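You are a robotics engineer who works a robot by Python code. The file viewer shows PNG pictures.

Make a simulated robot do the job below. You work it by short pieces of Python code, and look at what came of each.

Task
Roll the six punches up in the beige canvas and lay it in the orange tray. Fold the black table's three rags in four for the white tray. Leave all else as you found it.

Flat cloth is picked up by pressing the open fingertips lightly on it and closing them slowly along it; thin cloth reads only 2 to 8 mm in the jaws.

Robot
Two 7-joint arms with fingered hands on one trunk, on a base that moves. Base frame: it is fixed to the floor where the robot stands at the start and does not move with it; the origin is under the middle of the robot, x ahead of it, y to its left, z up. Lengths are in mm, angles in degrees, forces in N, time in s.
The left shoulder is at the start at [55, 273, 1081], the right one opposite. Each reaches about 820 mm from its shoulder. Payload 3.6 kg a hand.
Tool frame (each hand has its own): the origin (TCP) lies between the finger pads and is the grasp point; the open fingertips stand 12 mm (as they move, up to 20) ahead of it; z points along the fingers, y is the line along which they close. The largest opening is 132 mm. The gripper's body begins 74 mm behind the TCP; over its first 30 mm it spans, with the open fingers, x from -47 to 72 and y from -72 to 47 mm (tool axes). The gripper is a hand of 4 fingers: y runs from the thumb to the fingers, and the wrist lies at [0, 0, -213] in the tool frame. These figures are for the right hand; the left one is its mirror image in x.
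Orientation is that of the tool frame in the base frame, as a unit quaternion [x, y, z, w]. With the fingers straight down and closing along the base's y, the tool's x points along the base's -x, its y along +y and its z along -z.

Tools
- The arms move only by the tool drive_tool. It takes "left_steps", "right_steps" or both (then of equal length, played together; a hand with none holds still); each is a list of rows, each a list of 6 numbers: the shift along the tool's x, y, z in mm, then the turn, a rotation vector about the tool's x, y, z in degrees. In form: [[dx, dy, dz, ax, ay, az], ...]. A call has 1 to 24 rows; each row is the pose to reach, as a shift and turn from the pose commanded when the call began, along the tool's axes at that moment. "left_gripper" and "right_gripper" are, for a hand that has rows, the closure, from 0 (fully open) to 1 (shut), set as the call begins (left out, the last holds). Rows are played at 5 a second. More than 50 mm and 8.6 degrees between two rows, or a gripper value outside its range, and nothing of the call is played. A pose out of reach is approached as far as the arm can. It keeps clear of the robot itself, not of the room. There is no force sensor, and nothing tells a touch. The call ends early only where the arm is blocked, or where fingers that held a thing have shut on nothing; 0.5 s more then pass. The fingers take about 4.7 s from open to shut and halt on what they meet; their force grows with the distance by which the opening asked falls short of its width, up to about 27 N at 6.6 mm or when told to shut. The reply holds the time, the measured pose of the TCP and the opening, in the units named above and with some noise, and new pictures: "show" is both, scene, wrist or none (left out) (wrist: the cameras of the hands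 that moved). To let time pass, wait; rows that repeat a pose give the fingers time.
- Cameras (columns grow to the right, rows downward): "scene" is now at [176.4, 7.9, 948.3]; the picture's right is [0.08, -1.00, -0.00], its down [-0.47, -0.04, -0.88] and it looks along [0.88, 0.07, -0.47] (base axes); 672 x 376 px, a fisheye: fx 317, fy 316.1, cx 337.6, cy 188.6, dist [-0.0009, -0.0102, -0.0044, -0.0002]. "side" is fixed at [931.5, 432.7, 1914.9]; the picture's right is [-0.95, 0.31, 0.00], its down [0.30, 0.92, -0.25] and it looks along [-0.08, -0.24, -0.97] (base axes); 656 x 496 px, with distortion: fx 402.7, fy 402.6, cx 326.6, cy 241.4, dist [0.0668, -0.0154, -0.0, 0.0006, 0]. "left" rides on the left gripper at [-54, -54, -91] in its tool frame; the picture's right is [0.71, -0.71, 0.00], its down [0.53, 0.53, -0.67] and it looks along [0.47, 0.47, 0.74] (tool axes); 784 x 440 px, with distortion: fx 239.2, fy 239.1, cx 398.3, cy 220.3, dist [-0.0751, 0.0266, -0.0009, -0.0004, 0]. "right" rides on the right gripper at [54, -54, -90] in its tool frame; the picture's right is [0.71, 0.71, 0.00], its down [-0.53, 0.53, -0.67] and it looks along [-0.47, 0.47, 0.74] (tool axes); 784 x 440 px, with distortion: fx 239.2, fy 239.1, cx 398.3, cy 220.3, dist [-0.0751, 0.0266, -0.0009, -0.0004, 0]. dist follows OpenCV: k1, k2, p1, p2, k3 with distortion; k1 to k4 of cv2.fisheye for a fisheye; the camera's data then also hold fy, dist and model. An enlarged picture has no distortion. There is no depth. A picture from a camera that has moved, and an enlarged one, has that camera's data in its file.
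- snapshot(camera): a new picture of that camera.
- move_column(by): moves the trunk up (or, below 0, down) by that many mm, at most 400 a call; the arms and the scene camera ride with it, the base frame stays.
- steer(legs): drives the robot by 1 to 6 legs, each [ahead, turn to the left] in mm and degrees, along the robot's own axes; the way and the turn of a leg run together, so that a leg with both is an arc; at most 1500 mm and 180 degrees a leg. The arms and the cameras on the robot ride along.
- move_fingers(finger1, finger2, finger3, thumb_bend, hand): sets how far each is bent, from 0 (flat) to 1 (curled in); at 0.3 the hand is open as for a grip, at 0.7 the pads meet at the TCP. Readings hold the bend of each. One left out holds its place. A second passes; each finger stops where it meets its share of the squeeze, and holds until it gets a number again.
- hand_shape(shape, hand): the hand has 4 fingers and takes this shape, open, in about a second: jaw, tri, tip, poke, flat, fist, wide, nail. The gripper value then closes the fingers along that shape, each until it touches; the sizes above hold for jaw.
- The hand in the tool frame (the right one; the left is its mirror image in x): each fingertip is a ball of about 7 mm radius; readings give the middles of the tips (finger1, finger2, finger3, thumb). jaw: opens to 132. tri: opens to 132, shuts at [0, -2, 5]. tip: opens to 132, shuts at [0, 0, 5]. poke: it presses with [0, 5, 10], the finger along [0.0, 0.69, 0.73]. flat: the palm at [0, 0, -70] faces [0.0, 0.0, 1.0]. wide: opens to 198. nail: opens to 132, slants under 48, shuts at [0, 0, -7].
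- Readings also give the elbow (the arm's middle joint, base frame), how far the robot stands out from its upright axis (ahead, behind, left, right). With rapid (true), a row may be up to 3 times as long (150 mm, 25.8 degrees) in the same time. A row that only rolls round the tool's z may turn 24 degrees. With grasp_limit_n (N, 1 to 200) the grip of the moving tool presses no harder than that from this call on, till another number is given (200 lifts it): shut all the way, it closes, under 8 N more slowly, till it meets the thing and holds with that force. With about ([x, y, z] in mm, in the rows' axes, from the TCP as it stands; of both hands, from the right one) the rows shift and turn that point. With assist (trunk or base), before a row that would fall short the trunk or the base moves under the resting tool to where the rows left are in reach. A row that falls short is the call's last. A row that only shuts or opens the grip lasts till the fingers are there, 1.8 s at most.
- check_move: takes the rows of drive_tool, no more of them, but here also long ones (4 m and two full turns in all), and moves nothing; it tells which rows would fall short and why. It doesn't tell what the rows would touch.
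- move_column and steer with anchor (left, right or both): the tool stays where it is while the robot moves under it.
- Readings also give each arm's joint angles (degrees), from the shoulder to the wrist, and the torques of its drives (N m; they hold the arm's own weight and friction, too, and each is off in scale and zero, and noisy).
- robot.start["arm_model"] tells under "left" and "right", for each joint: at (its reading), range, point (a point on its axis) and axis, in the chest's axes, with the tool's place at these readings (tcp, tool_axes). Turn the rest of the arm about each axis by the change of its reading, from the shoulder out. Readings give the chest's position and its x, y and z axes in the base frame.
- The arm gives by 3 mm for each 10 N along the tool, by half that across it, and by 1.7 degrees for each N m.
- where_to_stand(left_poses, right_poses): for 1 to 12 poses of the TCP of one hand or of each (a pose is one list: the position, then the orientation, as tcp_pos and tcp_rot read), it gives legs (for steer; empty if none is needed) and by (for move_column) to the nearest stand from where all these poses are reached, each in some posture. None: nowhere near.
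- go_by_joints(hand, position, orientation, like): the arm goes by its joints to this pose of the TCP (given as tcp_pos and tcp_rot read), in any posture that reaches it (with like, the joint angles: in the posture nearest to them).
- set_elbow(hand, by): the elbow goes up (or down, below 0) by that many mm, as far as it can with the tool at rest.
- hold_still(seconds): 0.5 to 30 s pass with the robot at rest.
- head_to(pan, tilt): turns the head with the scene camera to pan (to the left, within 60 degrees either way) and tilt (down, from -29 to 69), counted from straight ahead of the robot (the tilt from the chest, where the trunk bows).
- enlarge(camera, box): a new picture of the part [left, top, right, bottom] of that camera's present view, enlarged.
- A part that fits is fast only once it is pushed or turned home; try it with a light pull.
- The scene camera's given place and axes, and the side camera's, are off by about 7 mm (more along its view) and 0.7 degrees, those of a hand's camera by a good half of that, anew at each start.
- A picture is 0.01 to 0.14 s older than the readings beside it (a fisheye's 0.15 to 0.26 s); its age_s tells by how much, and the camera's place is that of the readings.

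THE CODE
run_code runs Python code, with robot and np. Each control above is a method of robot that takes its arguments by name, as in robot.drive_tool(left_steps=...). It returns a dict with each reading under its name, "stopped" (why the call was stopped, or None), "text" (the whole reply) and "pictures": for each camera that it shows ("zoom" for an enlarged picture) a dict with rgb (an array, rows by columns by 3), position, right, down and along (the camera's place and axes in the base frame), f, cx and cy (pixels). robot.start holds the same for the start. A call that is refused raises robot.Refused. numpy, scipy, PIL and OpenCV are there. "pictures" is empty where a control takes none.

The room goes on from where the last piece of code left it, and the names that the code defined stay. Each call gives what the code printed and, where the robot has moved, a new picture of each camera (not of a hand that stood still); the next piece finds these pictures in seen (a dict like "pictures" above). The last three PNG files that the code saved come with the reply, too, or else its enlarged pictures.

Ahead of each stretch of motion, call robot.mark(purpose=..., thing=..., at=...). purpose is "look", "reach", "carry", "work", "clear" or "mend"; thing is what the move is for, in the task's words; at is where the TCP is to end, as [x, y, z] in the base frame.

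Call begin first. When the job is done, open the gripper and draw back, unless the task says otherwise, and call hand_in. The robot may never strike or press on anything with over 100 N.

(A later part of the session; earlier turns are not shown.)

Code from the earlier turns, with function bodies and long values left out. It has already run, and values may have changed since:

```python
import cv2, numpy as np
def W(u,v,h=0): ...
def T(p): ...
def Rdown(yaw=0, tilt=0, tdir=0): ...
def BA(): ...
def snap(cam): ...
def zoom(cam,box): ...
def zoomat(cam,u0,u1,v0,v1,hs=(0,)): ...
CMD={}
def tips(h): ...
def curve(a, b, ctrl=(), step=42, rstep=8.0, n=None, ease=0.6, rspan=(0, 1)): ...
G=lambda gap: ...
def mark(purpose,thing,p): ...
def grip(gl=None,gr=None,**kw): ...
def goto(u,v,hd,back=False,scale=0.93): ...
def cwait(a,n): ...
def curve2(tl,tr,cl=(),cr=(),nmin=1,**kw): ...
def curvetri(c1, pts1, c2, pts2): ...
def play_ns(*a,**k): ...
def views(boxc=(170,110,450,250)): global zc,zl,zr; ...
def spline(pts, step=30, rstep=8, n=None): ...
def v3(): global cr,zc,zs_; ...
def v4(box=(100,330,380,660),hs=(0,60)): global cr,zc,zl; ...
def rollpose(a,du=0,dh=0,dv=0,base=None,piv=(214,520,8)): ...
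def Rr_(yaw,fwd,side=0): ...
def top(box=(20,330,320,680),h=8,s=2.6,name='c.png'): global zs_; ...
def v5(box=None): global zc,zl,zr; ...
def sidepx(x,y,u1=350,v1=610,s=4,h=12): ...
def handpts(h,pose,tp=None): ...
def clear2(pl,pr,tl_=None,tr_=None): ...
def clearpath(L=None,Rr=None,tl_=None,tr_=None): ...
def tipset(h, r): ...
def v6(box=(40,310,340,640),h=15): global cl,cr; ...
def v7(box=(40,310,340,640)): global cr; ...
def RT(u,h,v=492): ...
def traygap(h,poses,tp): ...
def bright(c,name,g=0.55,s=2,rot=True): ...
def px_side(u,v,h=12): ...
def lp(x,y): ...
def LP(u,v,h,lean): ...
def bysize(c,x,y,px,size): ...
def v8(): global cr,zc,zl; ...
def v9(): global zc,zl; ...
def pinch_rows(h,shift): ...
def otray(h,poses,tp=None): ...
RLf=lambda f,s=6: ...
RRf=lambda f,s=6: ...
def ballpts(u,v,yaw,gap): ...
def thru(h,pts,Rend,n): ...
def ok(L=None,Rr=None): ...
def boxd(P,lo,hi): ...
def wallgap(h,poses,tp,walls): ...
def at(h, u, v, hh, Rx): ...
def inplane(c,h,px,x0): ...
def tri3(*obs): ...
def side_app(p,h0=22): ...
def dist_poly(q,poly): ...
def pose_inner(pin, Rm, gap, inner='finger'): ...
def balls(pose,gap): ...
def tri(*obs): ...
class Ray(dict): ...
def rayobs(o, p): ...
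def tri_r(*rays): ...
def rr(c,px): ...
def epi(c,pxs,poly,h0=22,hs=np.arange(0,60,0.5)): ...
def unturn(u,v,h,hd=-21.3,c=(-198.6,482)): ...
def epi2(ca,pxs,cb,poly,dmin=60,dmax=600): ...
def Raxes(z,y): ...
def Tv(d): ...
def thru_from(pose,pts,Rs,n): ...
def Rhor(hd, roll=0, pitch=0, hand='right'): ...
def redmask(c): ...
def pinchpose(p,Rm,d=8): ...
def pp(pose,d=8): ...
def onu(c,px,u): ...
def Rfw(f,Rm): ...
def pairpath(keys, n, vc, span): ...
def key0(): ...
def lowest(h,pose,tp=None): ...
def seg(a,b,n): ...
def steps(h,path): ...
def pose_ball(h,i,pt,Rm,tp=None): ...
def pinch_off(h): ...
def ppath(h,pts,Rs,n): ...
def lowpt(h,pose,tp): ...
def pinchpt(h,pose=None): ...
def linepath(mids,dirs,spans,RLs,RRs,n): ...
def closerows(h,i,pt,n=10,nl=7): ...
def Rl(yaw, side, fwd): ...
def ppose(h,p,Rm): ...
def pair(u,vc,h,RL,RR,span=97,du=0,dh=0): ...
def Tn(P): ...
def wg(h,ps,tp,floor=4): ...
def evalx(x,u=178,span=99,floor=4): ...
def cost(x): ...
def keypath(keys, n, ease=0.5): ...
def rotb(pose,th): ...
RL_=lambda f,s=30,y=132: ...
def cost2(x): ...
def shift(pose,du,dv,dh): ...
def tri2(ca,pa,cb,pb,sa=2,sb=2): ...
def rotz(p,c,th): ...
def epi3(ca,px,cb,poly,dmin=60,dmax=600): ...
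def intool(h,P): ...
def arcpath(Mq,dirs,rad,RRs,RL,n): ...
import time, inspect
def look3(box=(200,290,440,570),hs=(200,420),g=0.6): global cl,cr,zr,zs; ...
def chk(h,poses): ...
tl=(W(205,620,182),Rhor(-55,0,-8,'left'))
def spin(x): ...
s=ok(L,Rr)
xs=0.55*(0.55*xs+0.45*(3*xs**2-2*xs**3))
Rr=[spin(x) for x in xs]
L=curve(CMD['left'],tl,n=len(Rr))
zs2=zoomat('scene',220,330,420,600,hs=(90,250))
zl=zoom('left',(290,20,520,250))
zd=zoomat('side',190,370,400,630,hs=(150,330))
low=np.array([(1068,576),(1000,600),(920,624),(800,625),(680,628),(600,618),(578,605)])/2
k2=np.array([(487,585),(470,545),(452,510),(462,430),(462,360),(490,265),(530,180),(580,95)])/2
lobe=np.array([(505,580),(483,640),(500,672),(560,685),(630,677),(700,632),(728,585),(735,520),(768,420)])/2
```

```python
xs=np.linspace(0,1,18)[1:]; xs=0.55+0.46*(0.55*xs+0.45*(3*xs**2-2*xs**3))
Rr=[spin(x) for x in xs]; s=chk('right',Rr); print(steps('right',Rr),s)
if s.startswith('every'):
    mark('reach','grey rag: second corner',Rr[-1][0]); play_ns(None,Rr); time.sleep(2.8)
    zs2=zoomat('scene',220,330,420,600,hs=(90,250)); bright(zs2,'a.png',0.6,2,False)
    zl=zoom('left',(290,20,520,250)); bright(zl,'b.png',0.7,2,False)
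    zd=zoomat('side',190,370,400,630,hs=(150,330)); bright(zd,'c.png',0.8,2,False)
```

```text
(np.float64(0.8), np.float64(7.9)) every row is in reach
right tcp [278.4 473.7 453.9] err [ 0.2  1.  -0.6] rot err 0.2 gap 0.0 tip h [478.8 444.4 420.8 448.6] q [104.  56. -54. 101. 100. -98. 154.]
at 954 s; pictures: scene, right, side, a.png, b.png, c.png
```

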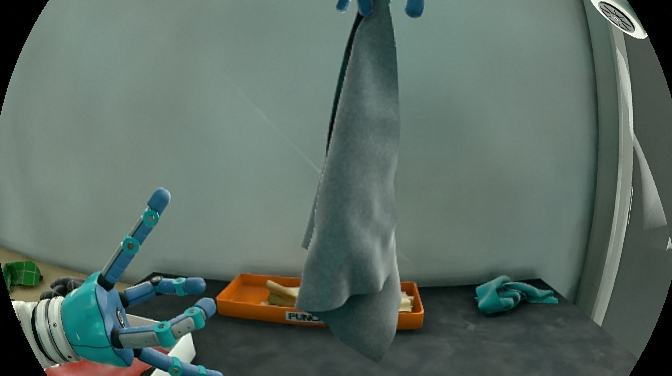

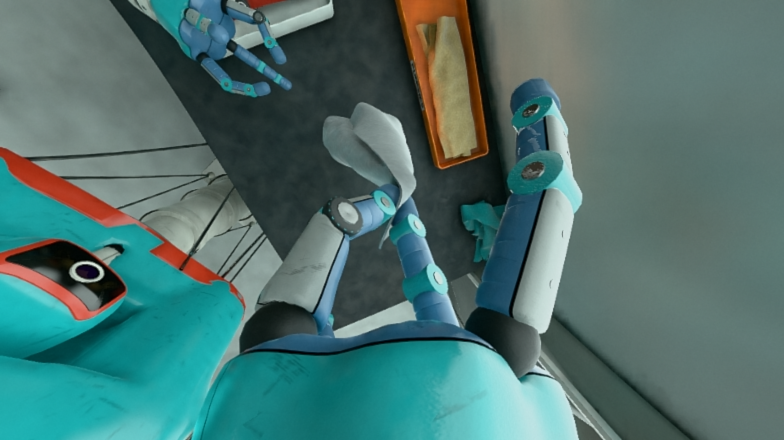

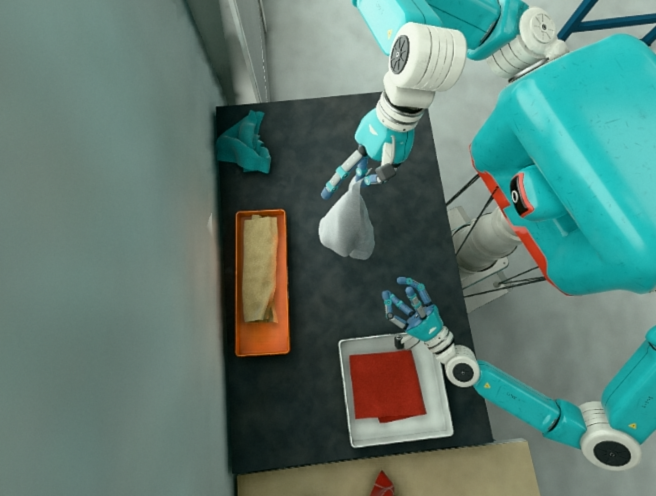

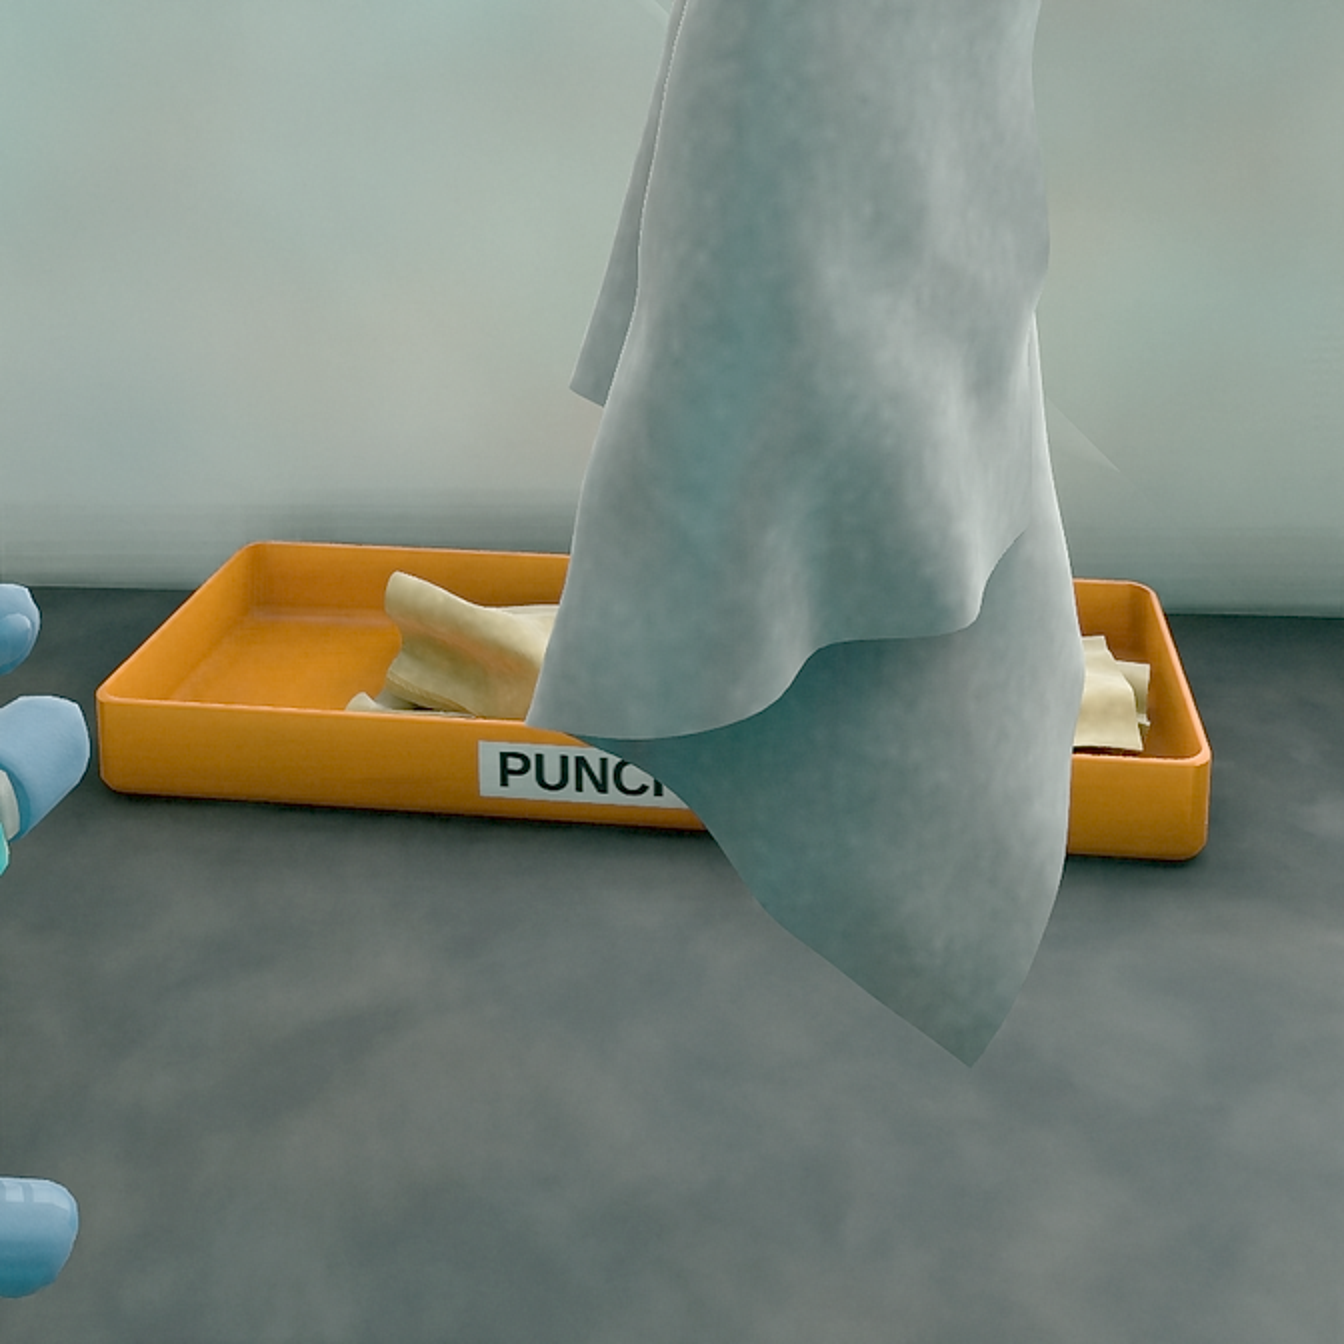

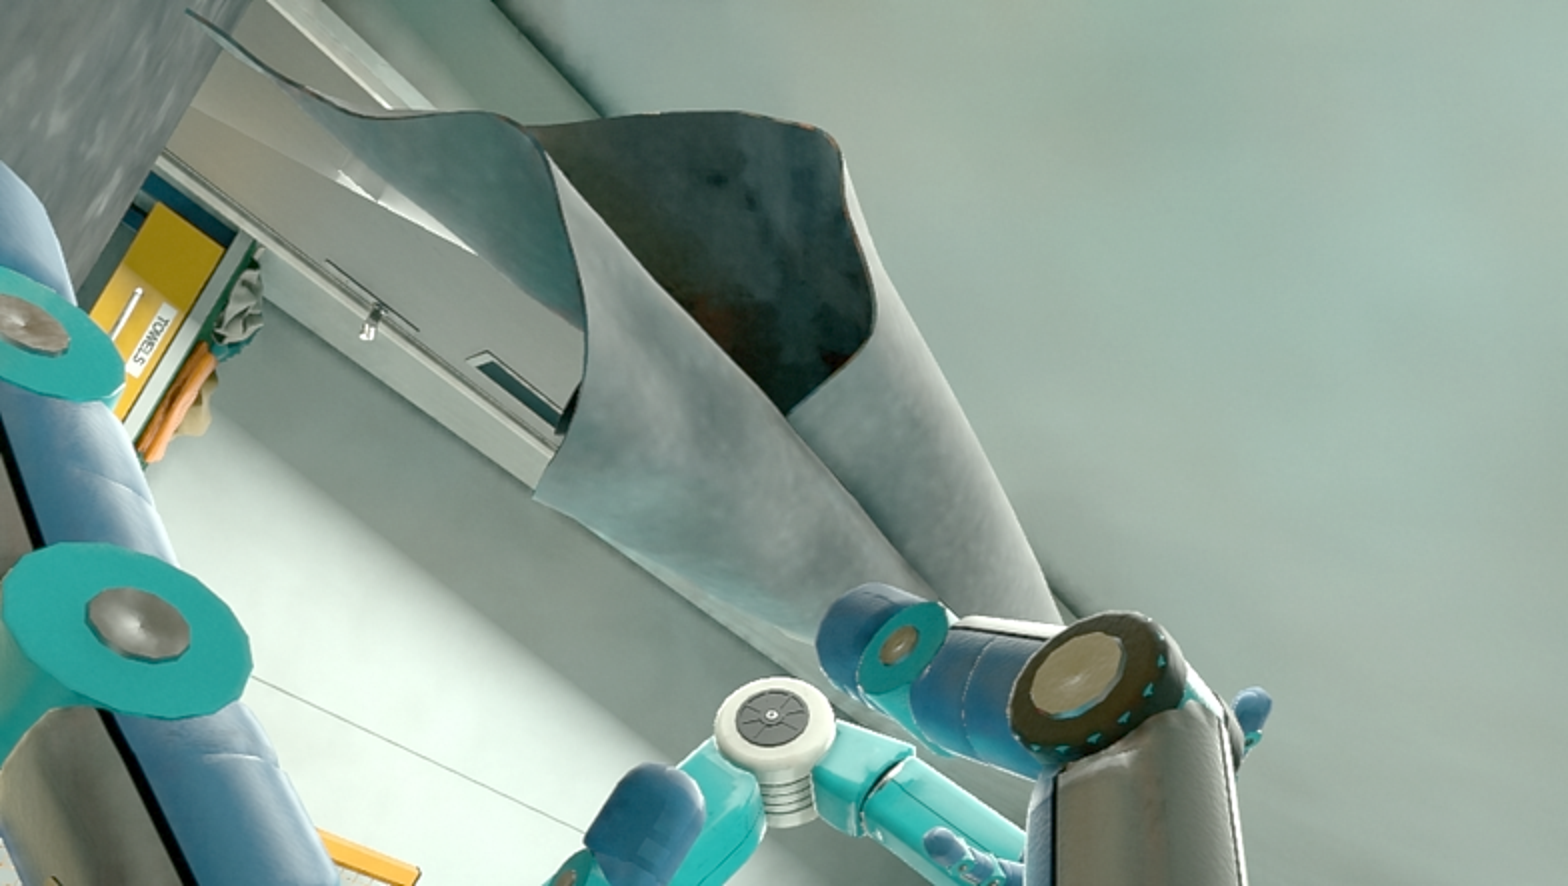

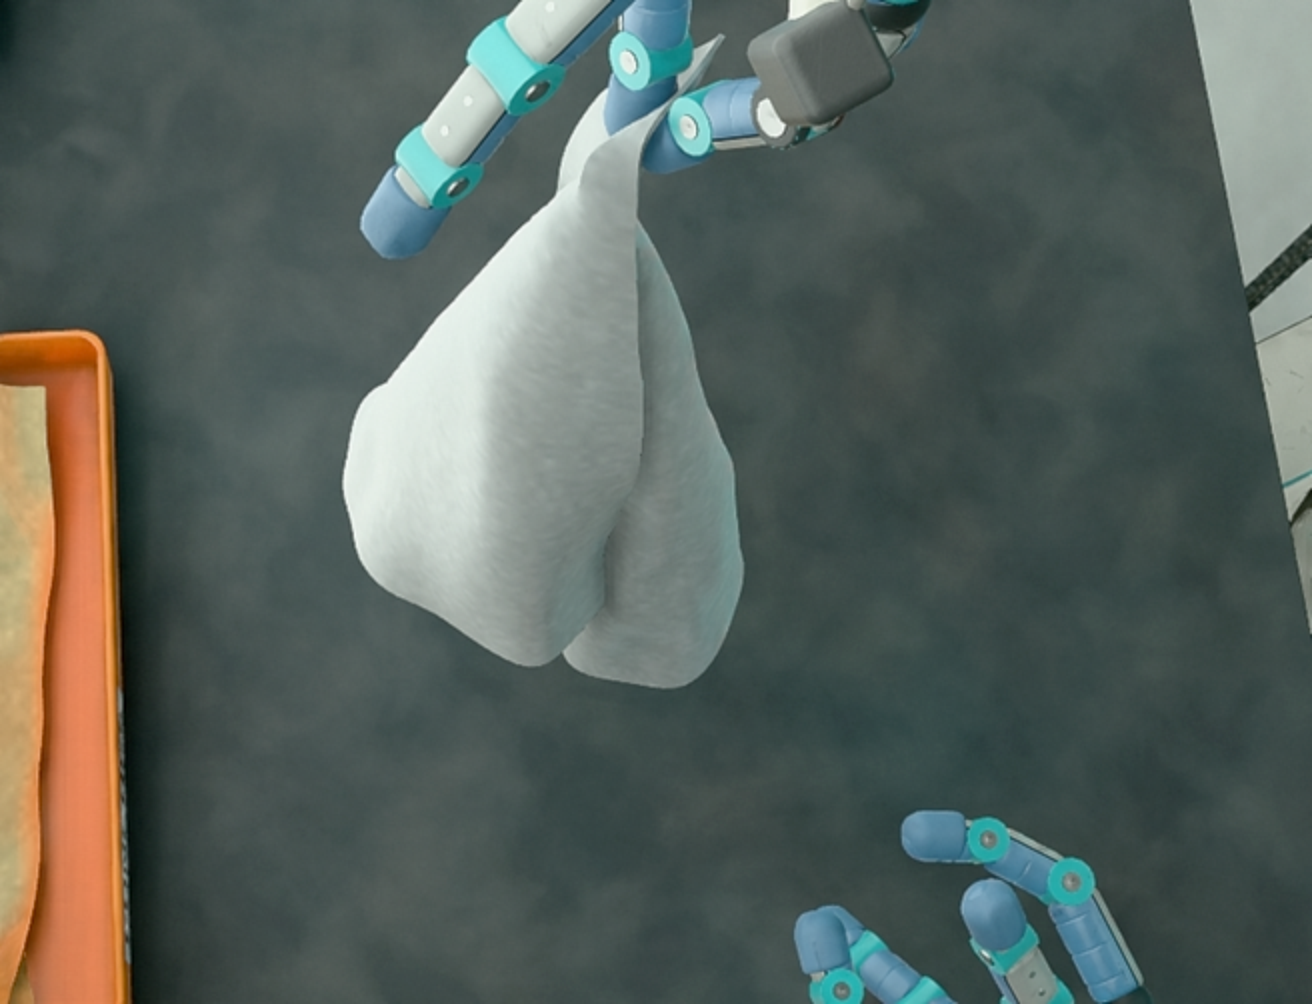

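```python
for pos in ((280,475,447),(310,470,440),(320,440,430)):
  for yaw,tl_,td in ((-152,28,-20),(-152,28,-45),(-152,35,-30),(-140,30,-30)):
    b=ppose('right',pos,Rdown(yaw,tl_,td)); print(pos,yaw,tl_,td,chk('right',seg(CMD['right'],b,5))[:130])
```

```text
(280, 475, 447) -152 28 -20 every row is in reach
(280, 475, 447) -152 28 -45 every row is in reach
(280, 475, 447) -152 35 -30 every row is in reach
(280, 475, 447) -140 30 -30 every row is in reach
(310, 470, 440) -152 28 -20 every row is in reach
(310, 470, 440) -152 28 -45 every row is in reach
(310, 470, 440) -152 35 -30 every row is in reach
(310, 470, 440) -140 30 -30 every row is in reach
(320, 440, 430) -152 28 -20 every row is in reach
(320, 440, 430) -152 28 -45 every row is in reach
(320, 440, 430) -152 35 -30 every row is in reach
(320, 440, 430) -140 30 -30 every row is in reach
at 954 s; pictures: scene, side
```

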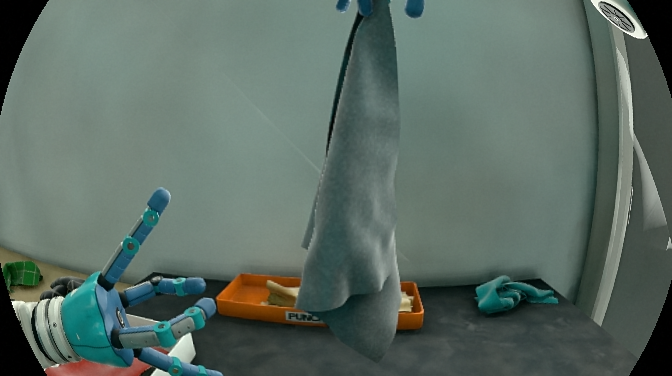

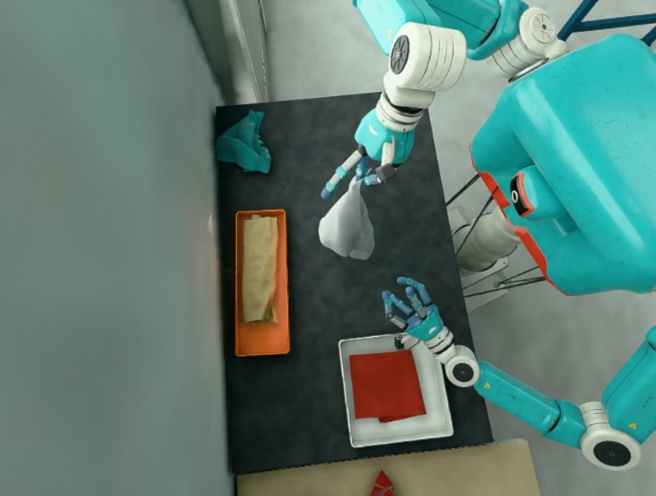

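```python
b=ppose('right',(298,472,447),Rdown(-152,28,-47)); Rr=curve(CMD['right'],b,rstep=5)
mark('reach','grey rag: second corner',b[0]); play_ns(None,Rr); time.sleep(2.8)
zs2=zoomat('scene',240,350,420,600,hs=(90,250)); bright(zs2,'a.png',0.6,2,False)
zl=zoom('left',(290,20,520,250)); bright(zl,'b.png',0.7,2,False)
zd=zoomat('side',200,390,400,630,hs=(150,330)); bright(zd,'c.png',0.8,2,False)
```

```text
right tcp [295.3 476.4 453.9] err [-0.2  1.8 -0.4] rot err 0.3 gap 0.0 tip h [459.1 446.4 441.5 446.1] q [ 130.   38.  -94.   76.  110. -110.  139.]
at 961 s; pictures: scene, right, side, a.png, b.png, c.png
```

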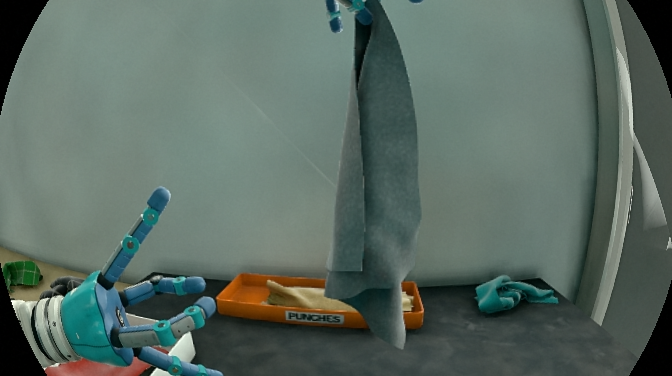

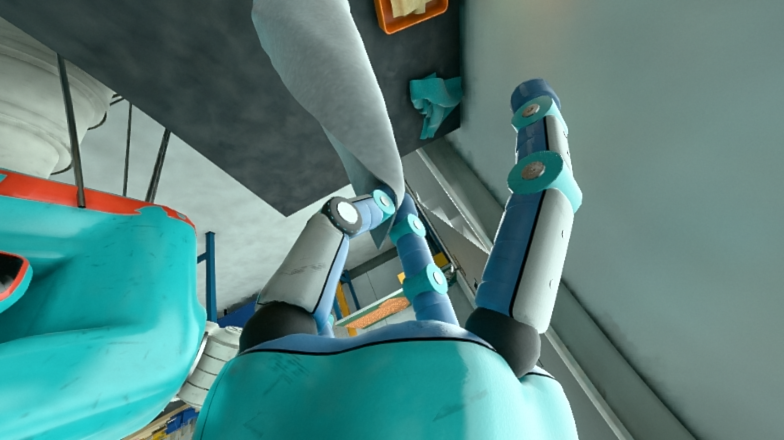

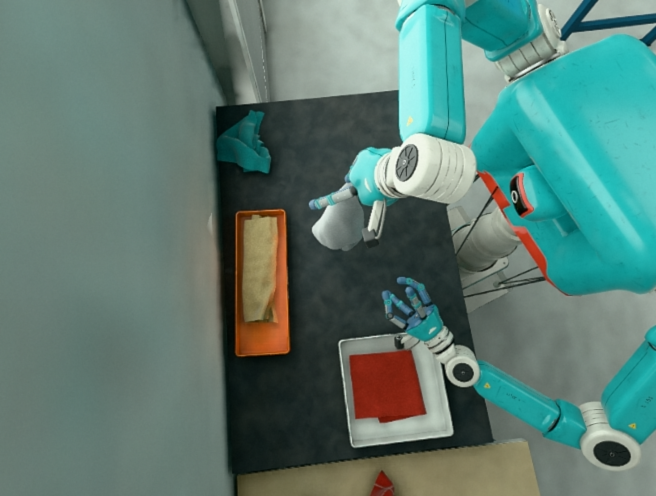

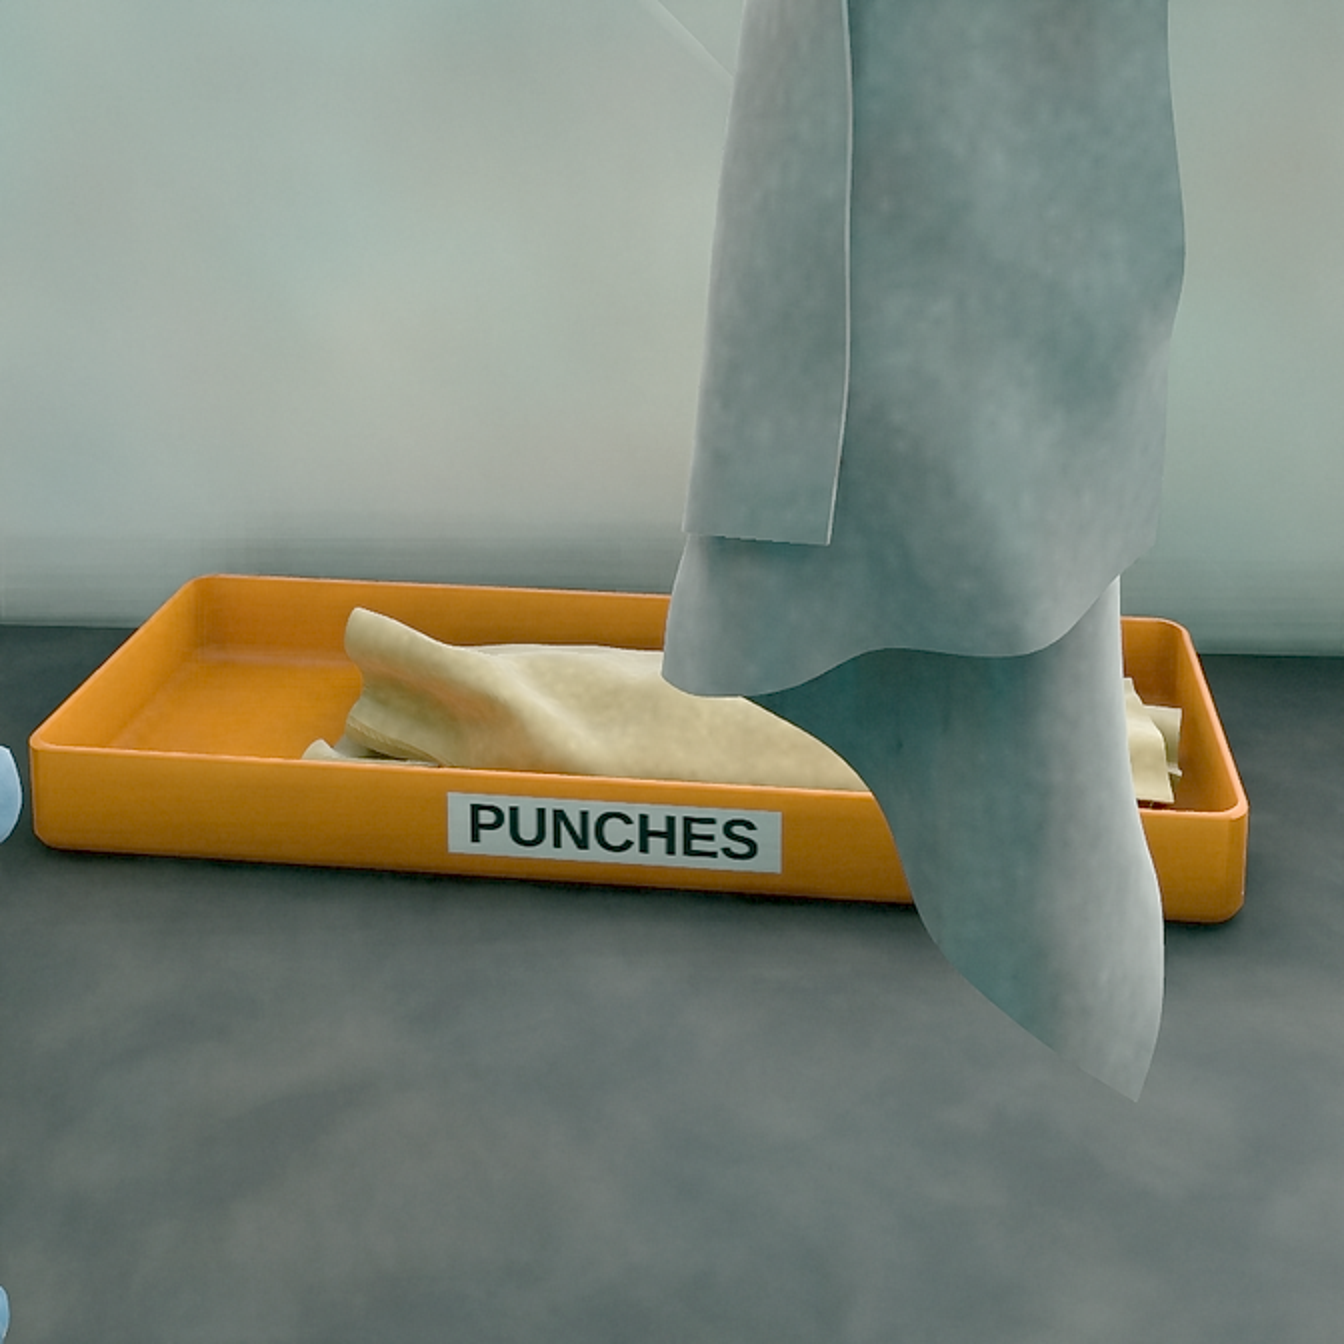

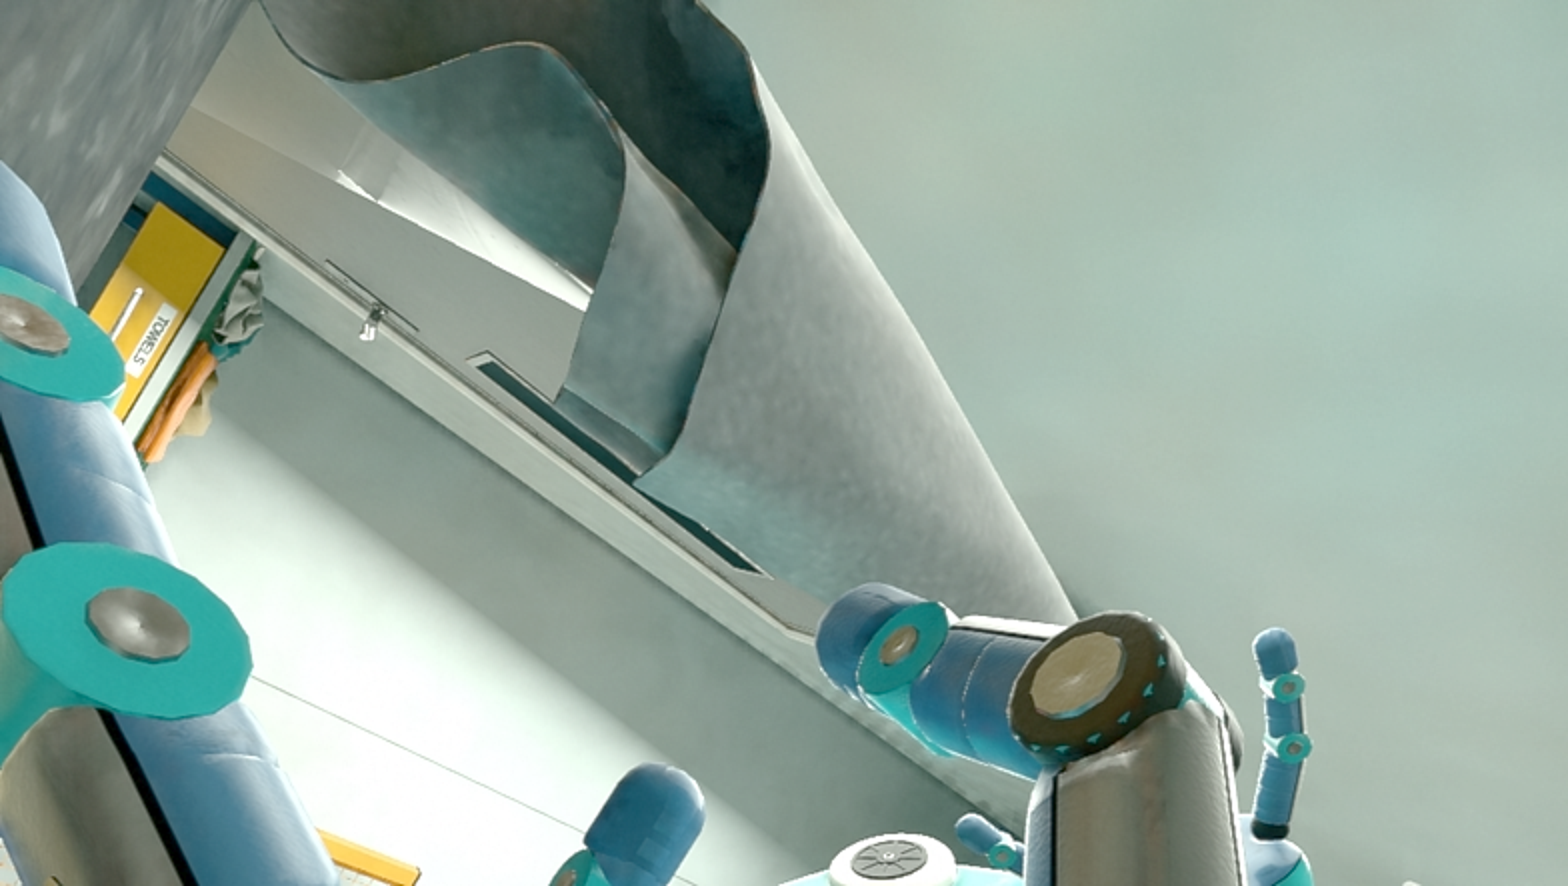

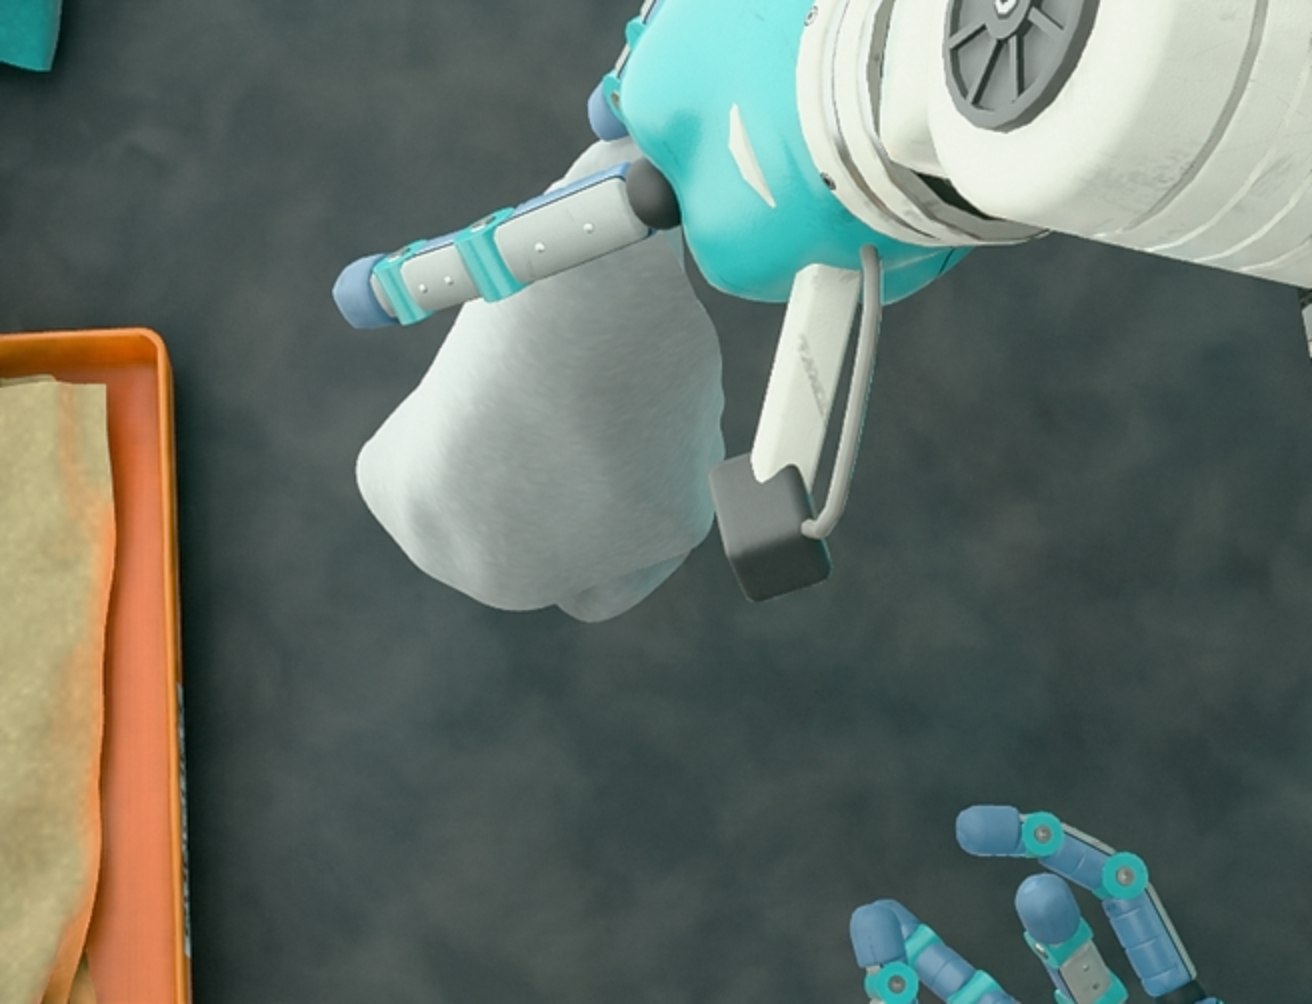

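```python
print('K4',tri2(zs2,(830,544),zl,(635,482)))
low=np.array([(830,544),(760,538),(700,534),(682,530)])/2
epi2(zl,np.array([(655,463),(680,440),(690,400),(710,340),(740,255)])/2,zs2,low,80,330)
hem=np.array([(830,544),(840,450),(850,340),(848,200),(848,10)])/2
print('hem'); epi2(zl,np.array([(700,522),(760,570),(810,612)])/2,zs2,hem,80,330)
mid=np.array([(663,678),(700,694),(770,694),(830,668),(890,648),(960,655),(1040,652),(1080,615),(1120,575),(1155,540)])/2
print('inner layer edge'); epi2(zl,np.array([(600,100),(622,150),(620,210),(595,290),(575,350),(556,398)])/2,zs2,mid,80,330)
sid=np.array([(715,520),(690,550),(620,580),(555,606),(490,606),(430,578),(380,520),(357,470)])/2
print('flap edge by side'); epi2(zl,np.array([(690,400),(710,340),(740,255),(768,160),(750,60)])/2,zd,sid,80,330)
```

```text
K4 (array([252.8, 485.1, 193.5]), [0.1, 0.1])
[327.5 231.5] 0.2 [257.8 495.3 192. ]
[340. 220.] 0.3 [263.4 507.1 190.3]
[345. 200.] 0.1 [272.2 508.5 186.7]
[355. 170.] 0.3 [285.1 512.2 182. ]
[370.  127.5] 6.4 [303.4 515.1 176.7]
hem
[350. 261.] 0.4 [255.9 483.  216.6]
[380. 285.] 0.5 [256.1 482.3 241.8]
[405. 306.] 0.6 [255.5 482.6 264.9]
inner layer edge
[300.  50.] 0.1 [309.6 503.8 136.8]
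[311.  75.] 0.3 [300.1 515.2 144. ]
[310. 105.] 0.2 [290.2 516.1 149.6]
[297.5 145. ] 0.2 [306.5 421.1 172.1]
[287.5 175. ] 0.0 [270.4 482.2 163.6]
[278. 199.] 0.2 [267.  442.  174.4]
flap edge by side
[345. 200.] 0.2 [272.  509.  186.6]
[355. 170.] 0.1 [285.1 512.2 182. ]
[370.  127.5] 0.3 [302.8 516.4 176.3]
[384.  80.] 0.3 [322.8 516.7 170.4]
[375.  30.] 0.1 [339.4 508.8 157.7]
at 961 s; pictures: none, as the robot has not moved
```

```python
for hd in (-25,-12,0,12):
    for pp_ in ((264,500,207),(304,520,207)):
        Rg=Rhor(hd,0,-8,'left'); p2=pinchpose(pp_,Rg,6); p1=(p2[0]-40*Rg.apply([0,0,1]),Rg)
        print(hd,pp_,chk('left',seg(CMD['left'],p1,6)+seg(p1,p2,2))[:150])
for pos,yaw,td in (((340,490,447),-170,-62),((340,490,447),-178,-70),((340,490,447),-165,-58)):
    b=ppose('right',pos,Rdown(yaw,28,td)); print(pos,yaw,td,chk('right',seg(CMD['right'],b,4))[:130])
```

```text
-25 (264, 500, 207) every row is in reach
-25 (304, 520, 207) every row is in reach
-12 (264, 500, 207) every row is in reach
-12 (304, 520, 207) every row is in reach
0 (264, 500, 207) every row is in reach
0 (304, 520, 207) every row is in reach
12 (264, 500, 207) every row is in reach
12 (304, 520, 207) every row is in reach
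(340, 490, 447) -170 -62 every row is in reach
(340, 490, 447) -178 -70 every row is in reach
(340, 490, 447) -165 -58 every row is in reach
at 961 s; pictures: scene, side
```

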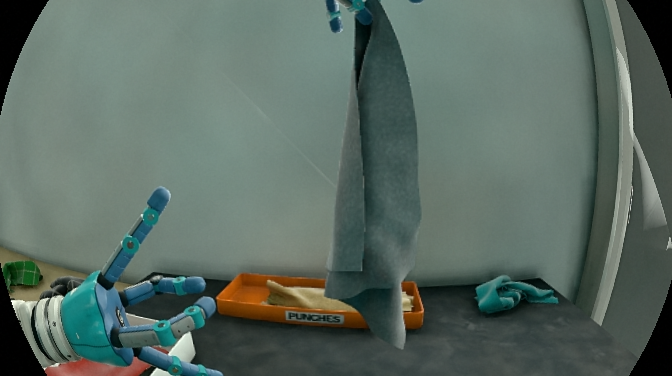

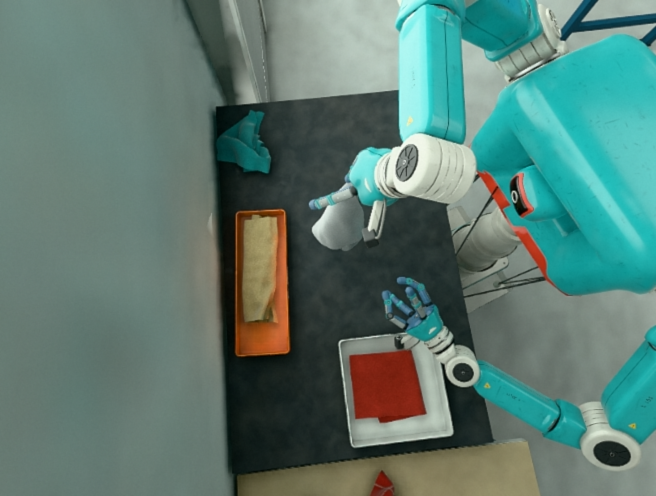

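```python
Rg=Rhor(14,0,-10,'left'); p2=pinchpose((265,493,211),Rg,6); z_=Rg.apply([0,0,1])
L=curve(CMD['left'],p2,ctrl=[W(195,540,200),p2[0]-70*z_,p2[0]-40*z_],step=22,rstep=7,rspan=(0,0.72))
s=chk('left',L); print(len(L),s,[T(p[0]).round() for p in L])
if s.startswith('every'):
    mark('reach','grey rag: second corner',p2[0]); play_ns(L,None); time.sleep(1.0); print(T(tips('left')).round())
    zs2=zoomat('scene',240,300,440,560,hs=(150,270)); bright(zs2,'a.png',0.6,2,False)
    zl=zoom('left',(290,80,520,280)); bright(zl,'b.png',0.7,2,False)
    zd=zoomat('side',200,340,420,570,hs=(190,230)); bright(zd,'c.png',0.8,2,False)
```

```text
14 every row is in reach [array([204., 610., 184.]), array([203., 600., 186.]), array([202., 589., 188.]), array([201., 578., 190.]), array([200., 566., 192.]), array([199., 553., 193.]), array([199., 541., 195.]), array([200., 528., 196.]), array([201., 516., 198.]), array([205., 504., 199.]), array([211., 494., 201.]), array([226., 487., 204.]), array([243., 488., 207.]), array([259., 492., 210.])]
left tcp [260.5 492.8 210. ] err [1.2 1.2 0. ] rot err 0.2 gap 29.6 tip h [114.  211.  299.7 211.4] q [  69.   -4.  -92.   89.  147.  106. -171.]
[[269. 494. 114.]
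 [271. 473. 211.]
 [239. 487. 300.]
 [260. 515. 211.]]
at 967 s; pictures: scene, left, side, a.png, b.png, c.png
```

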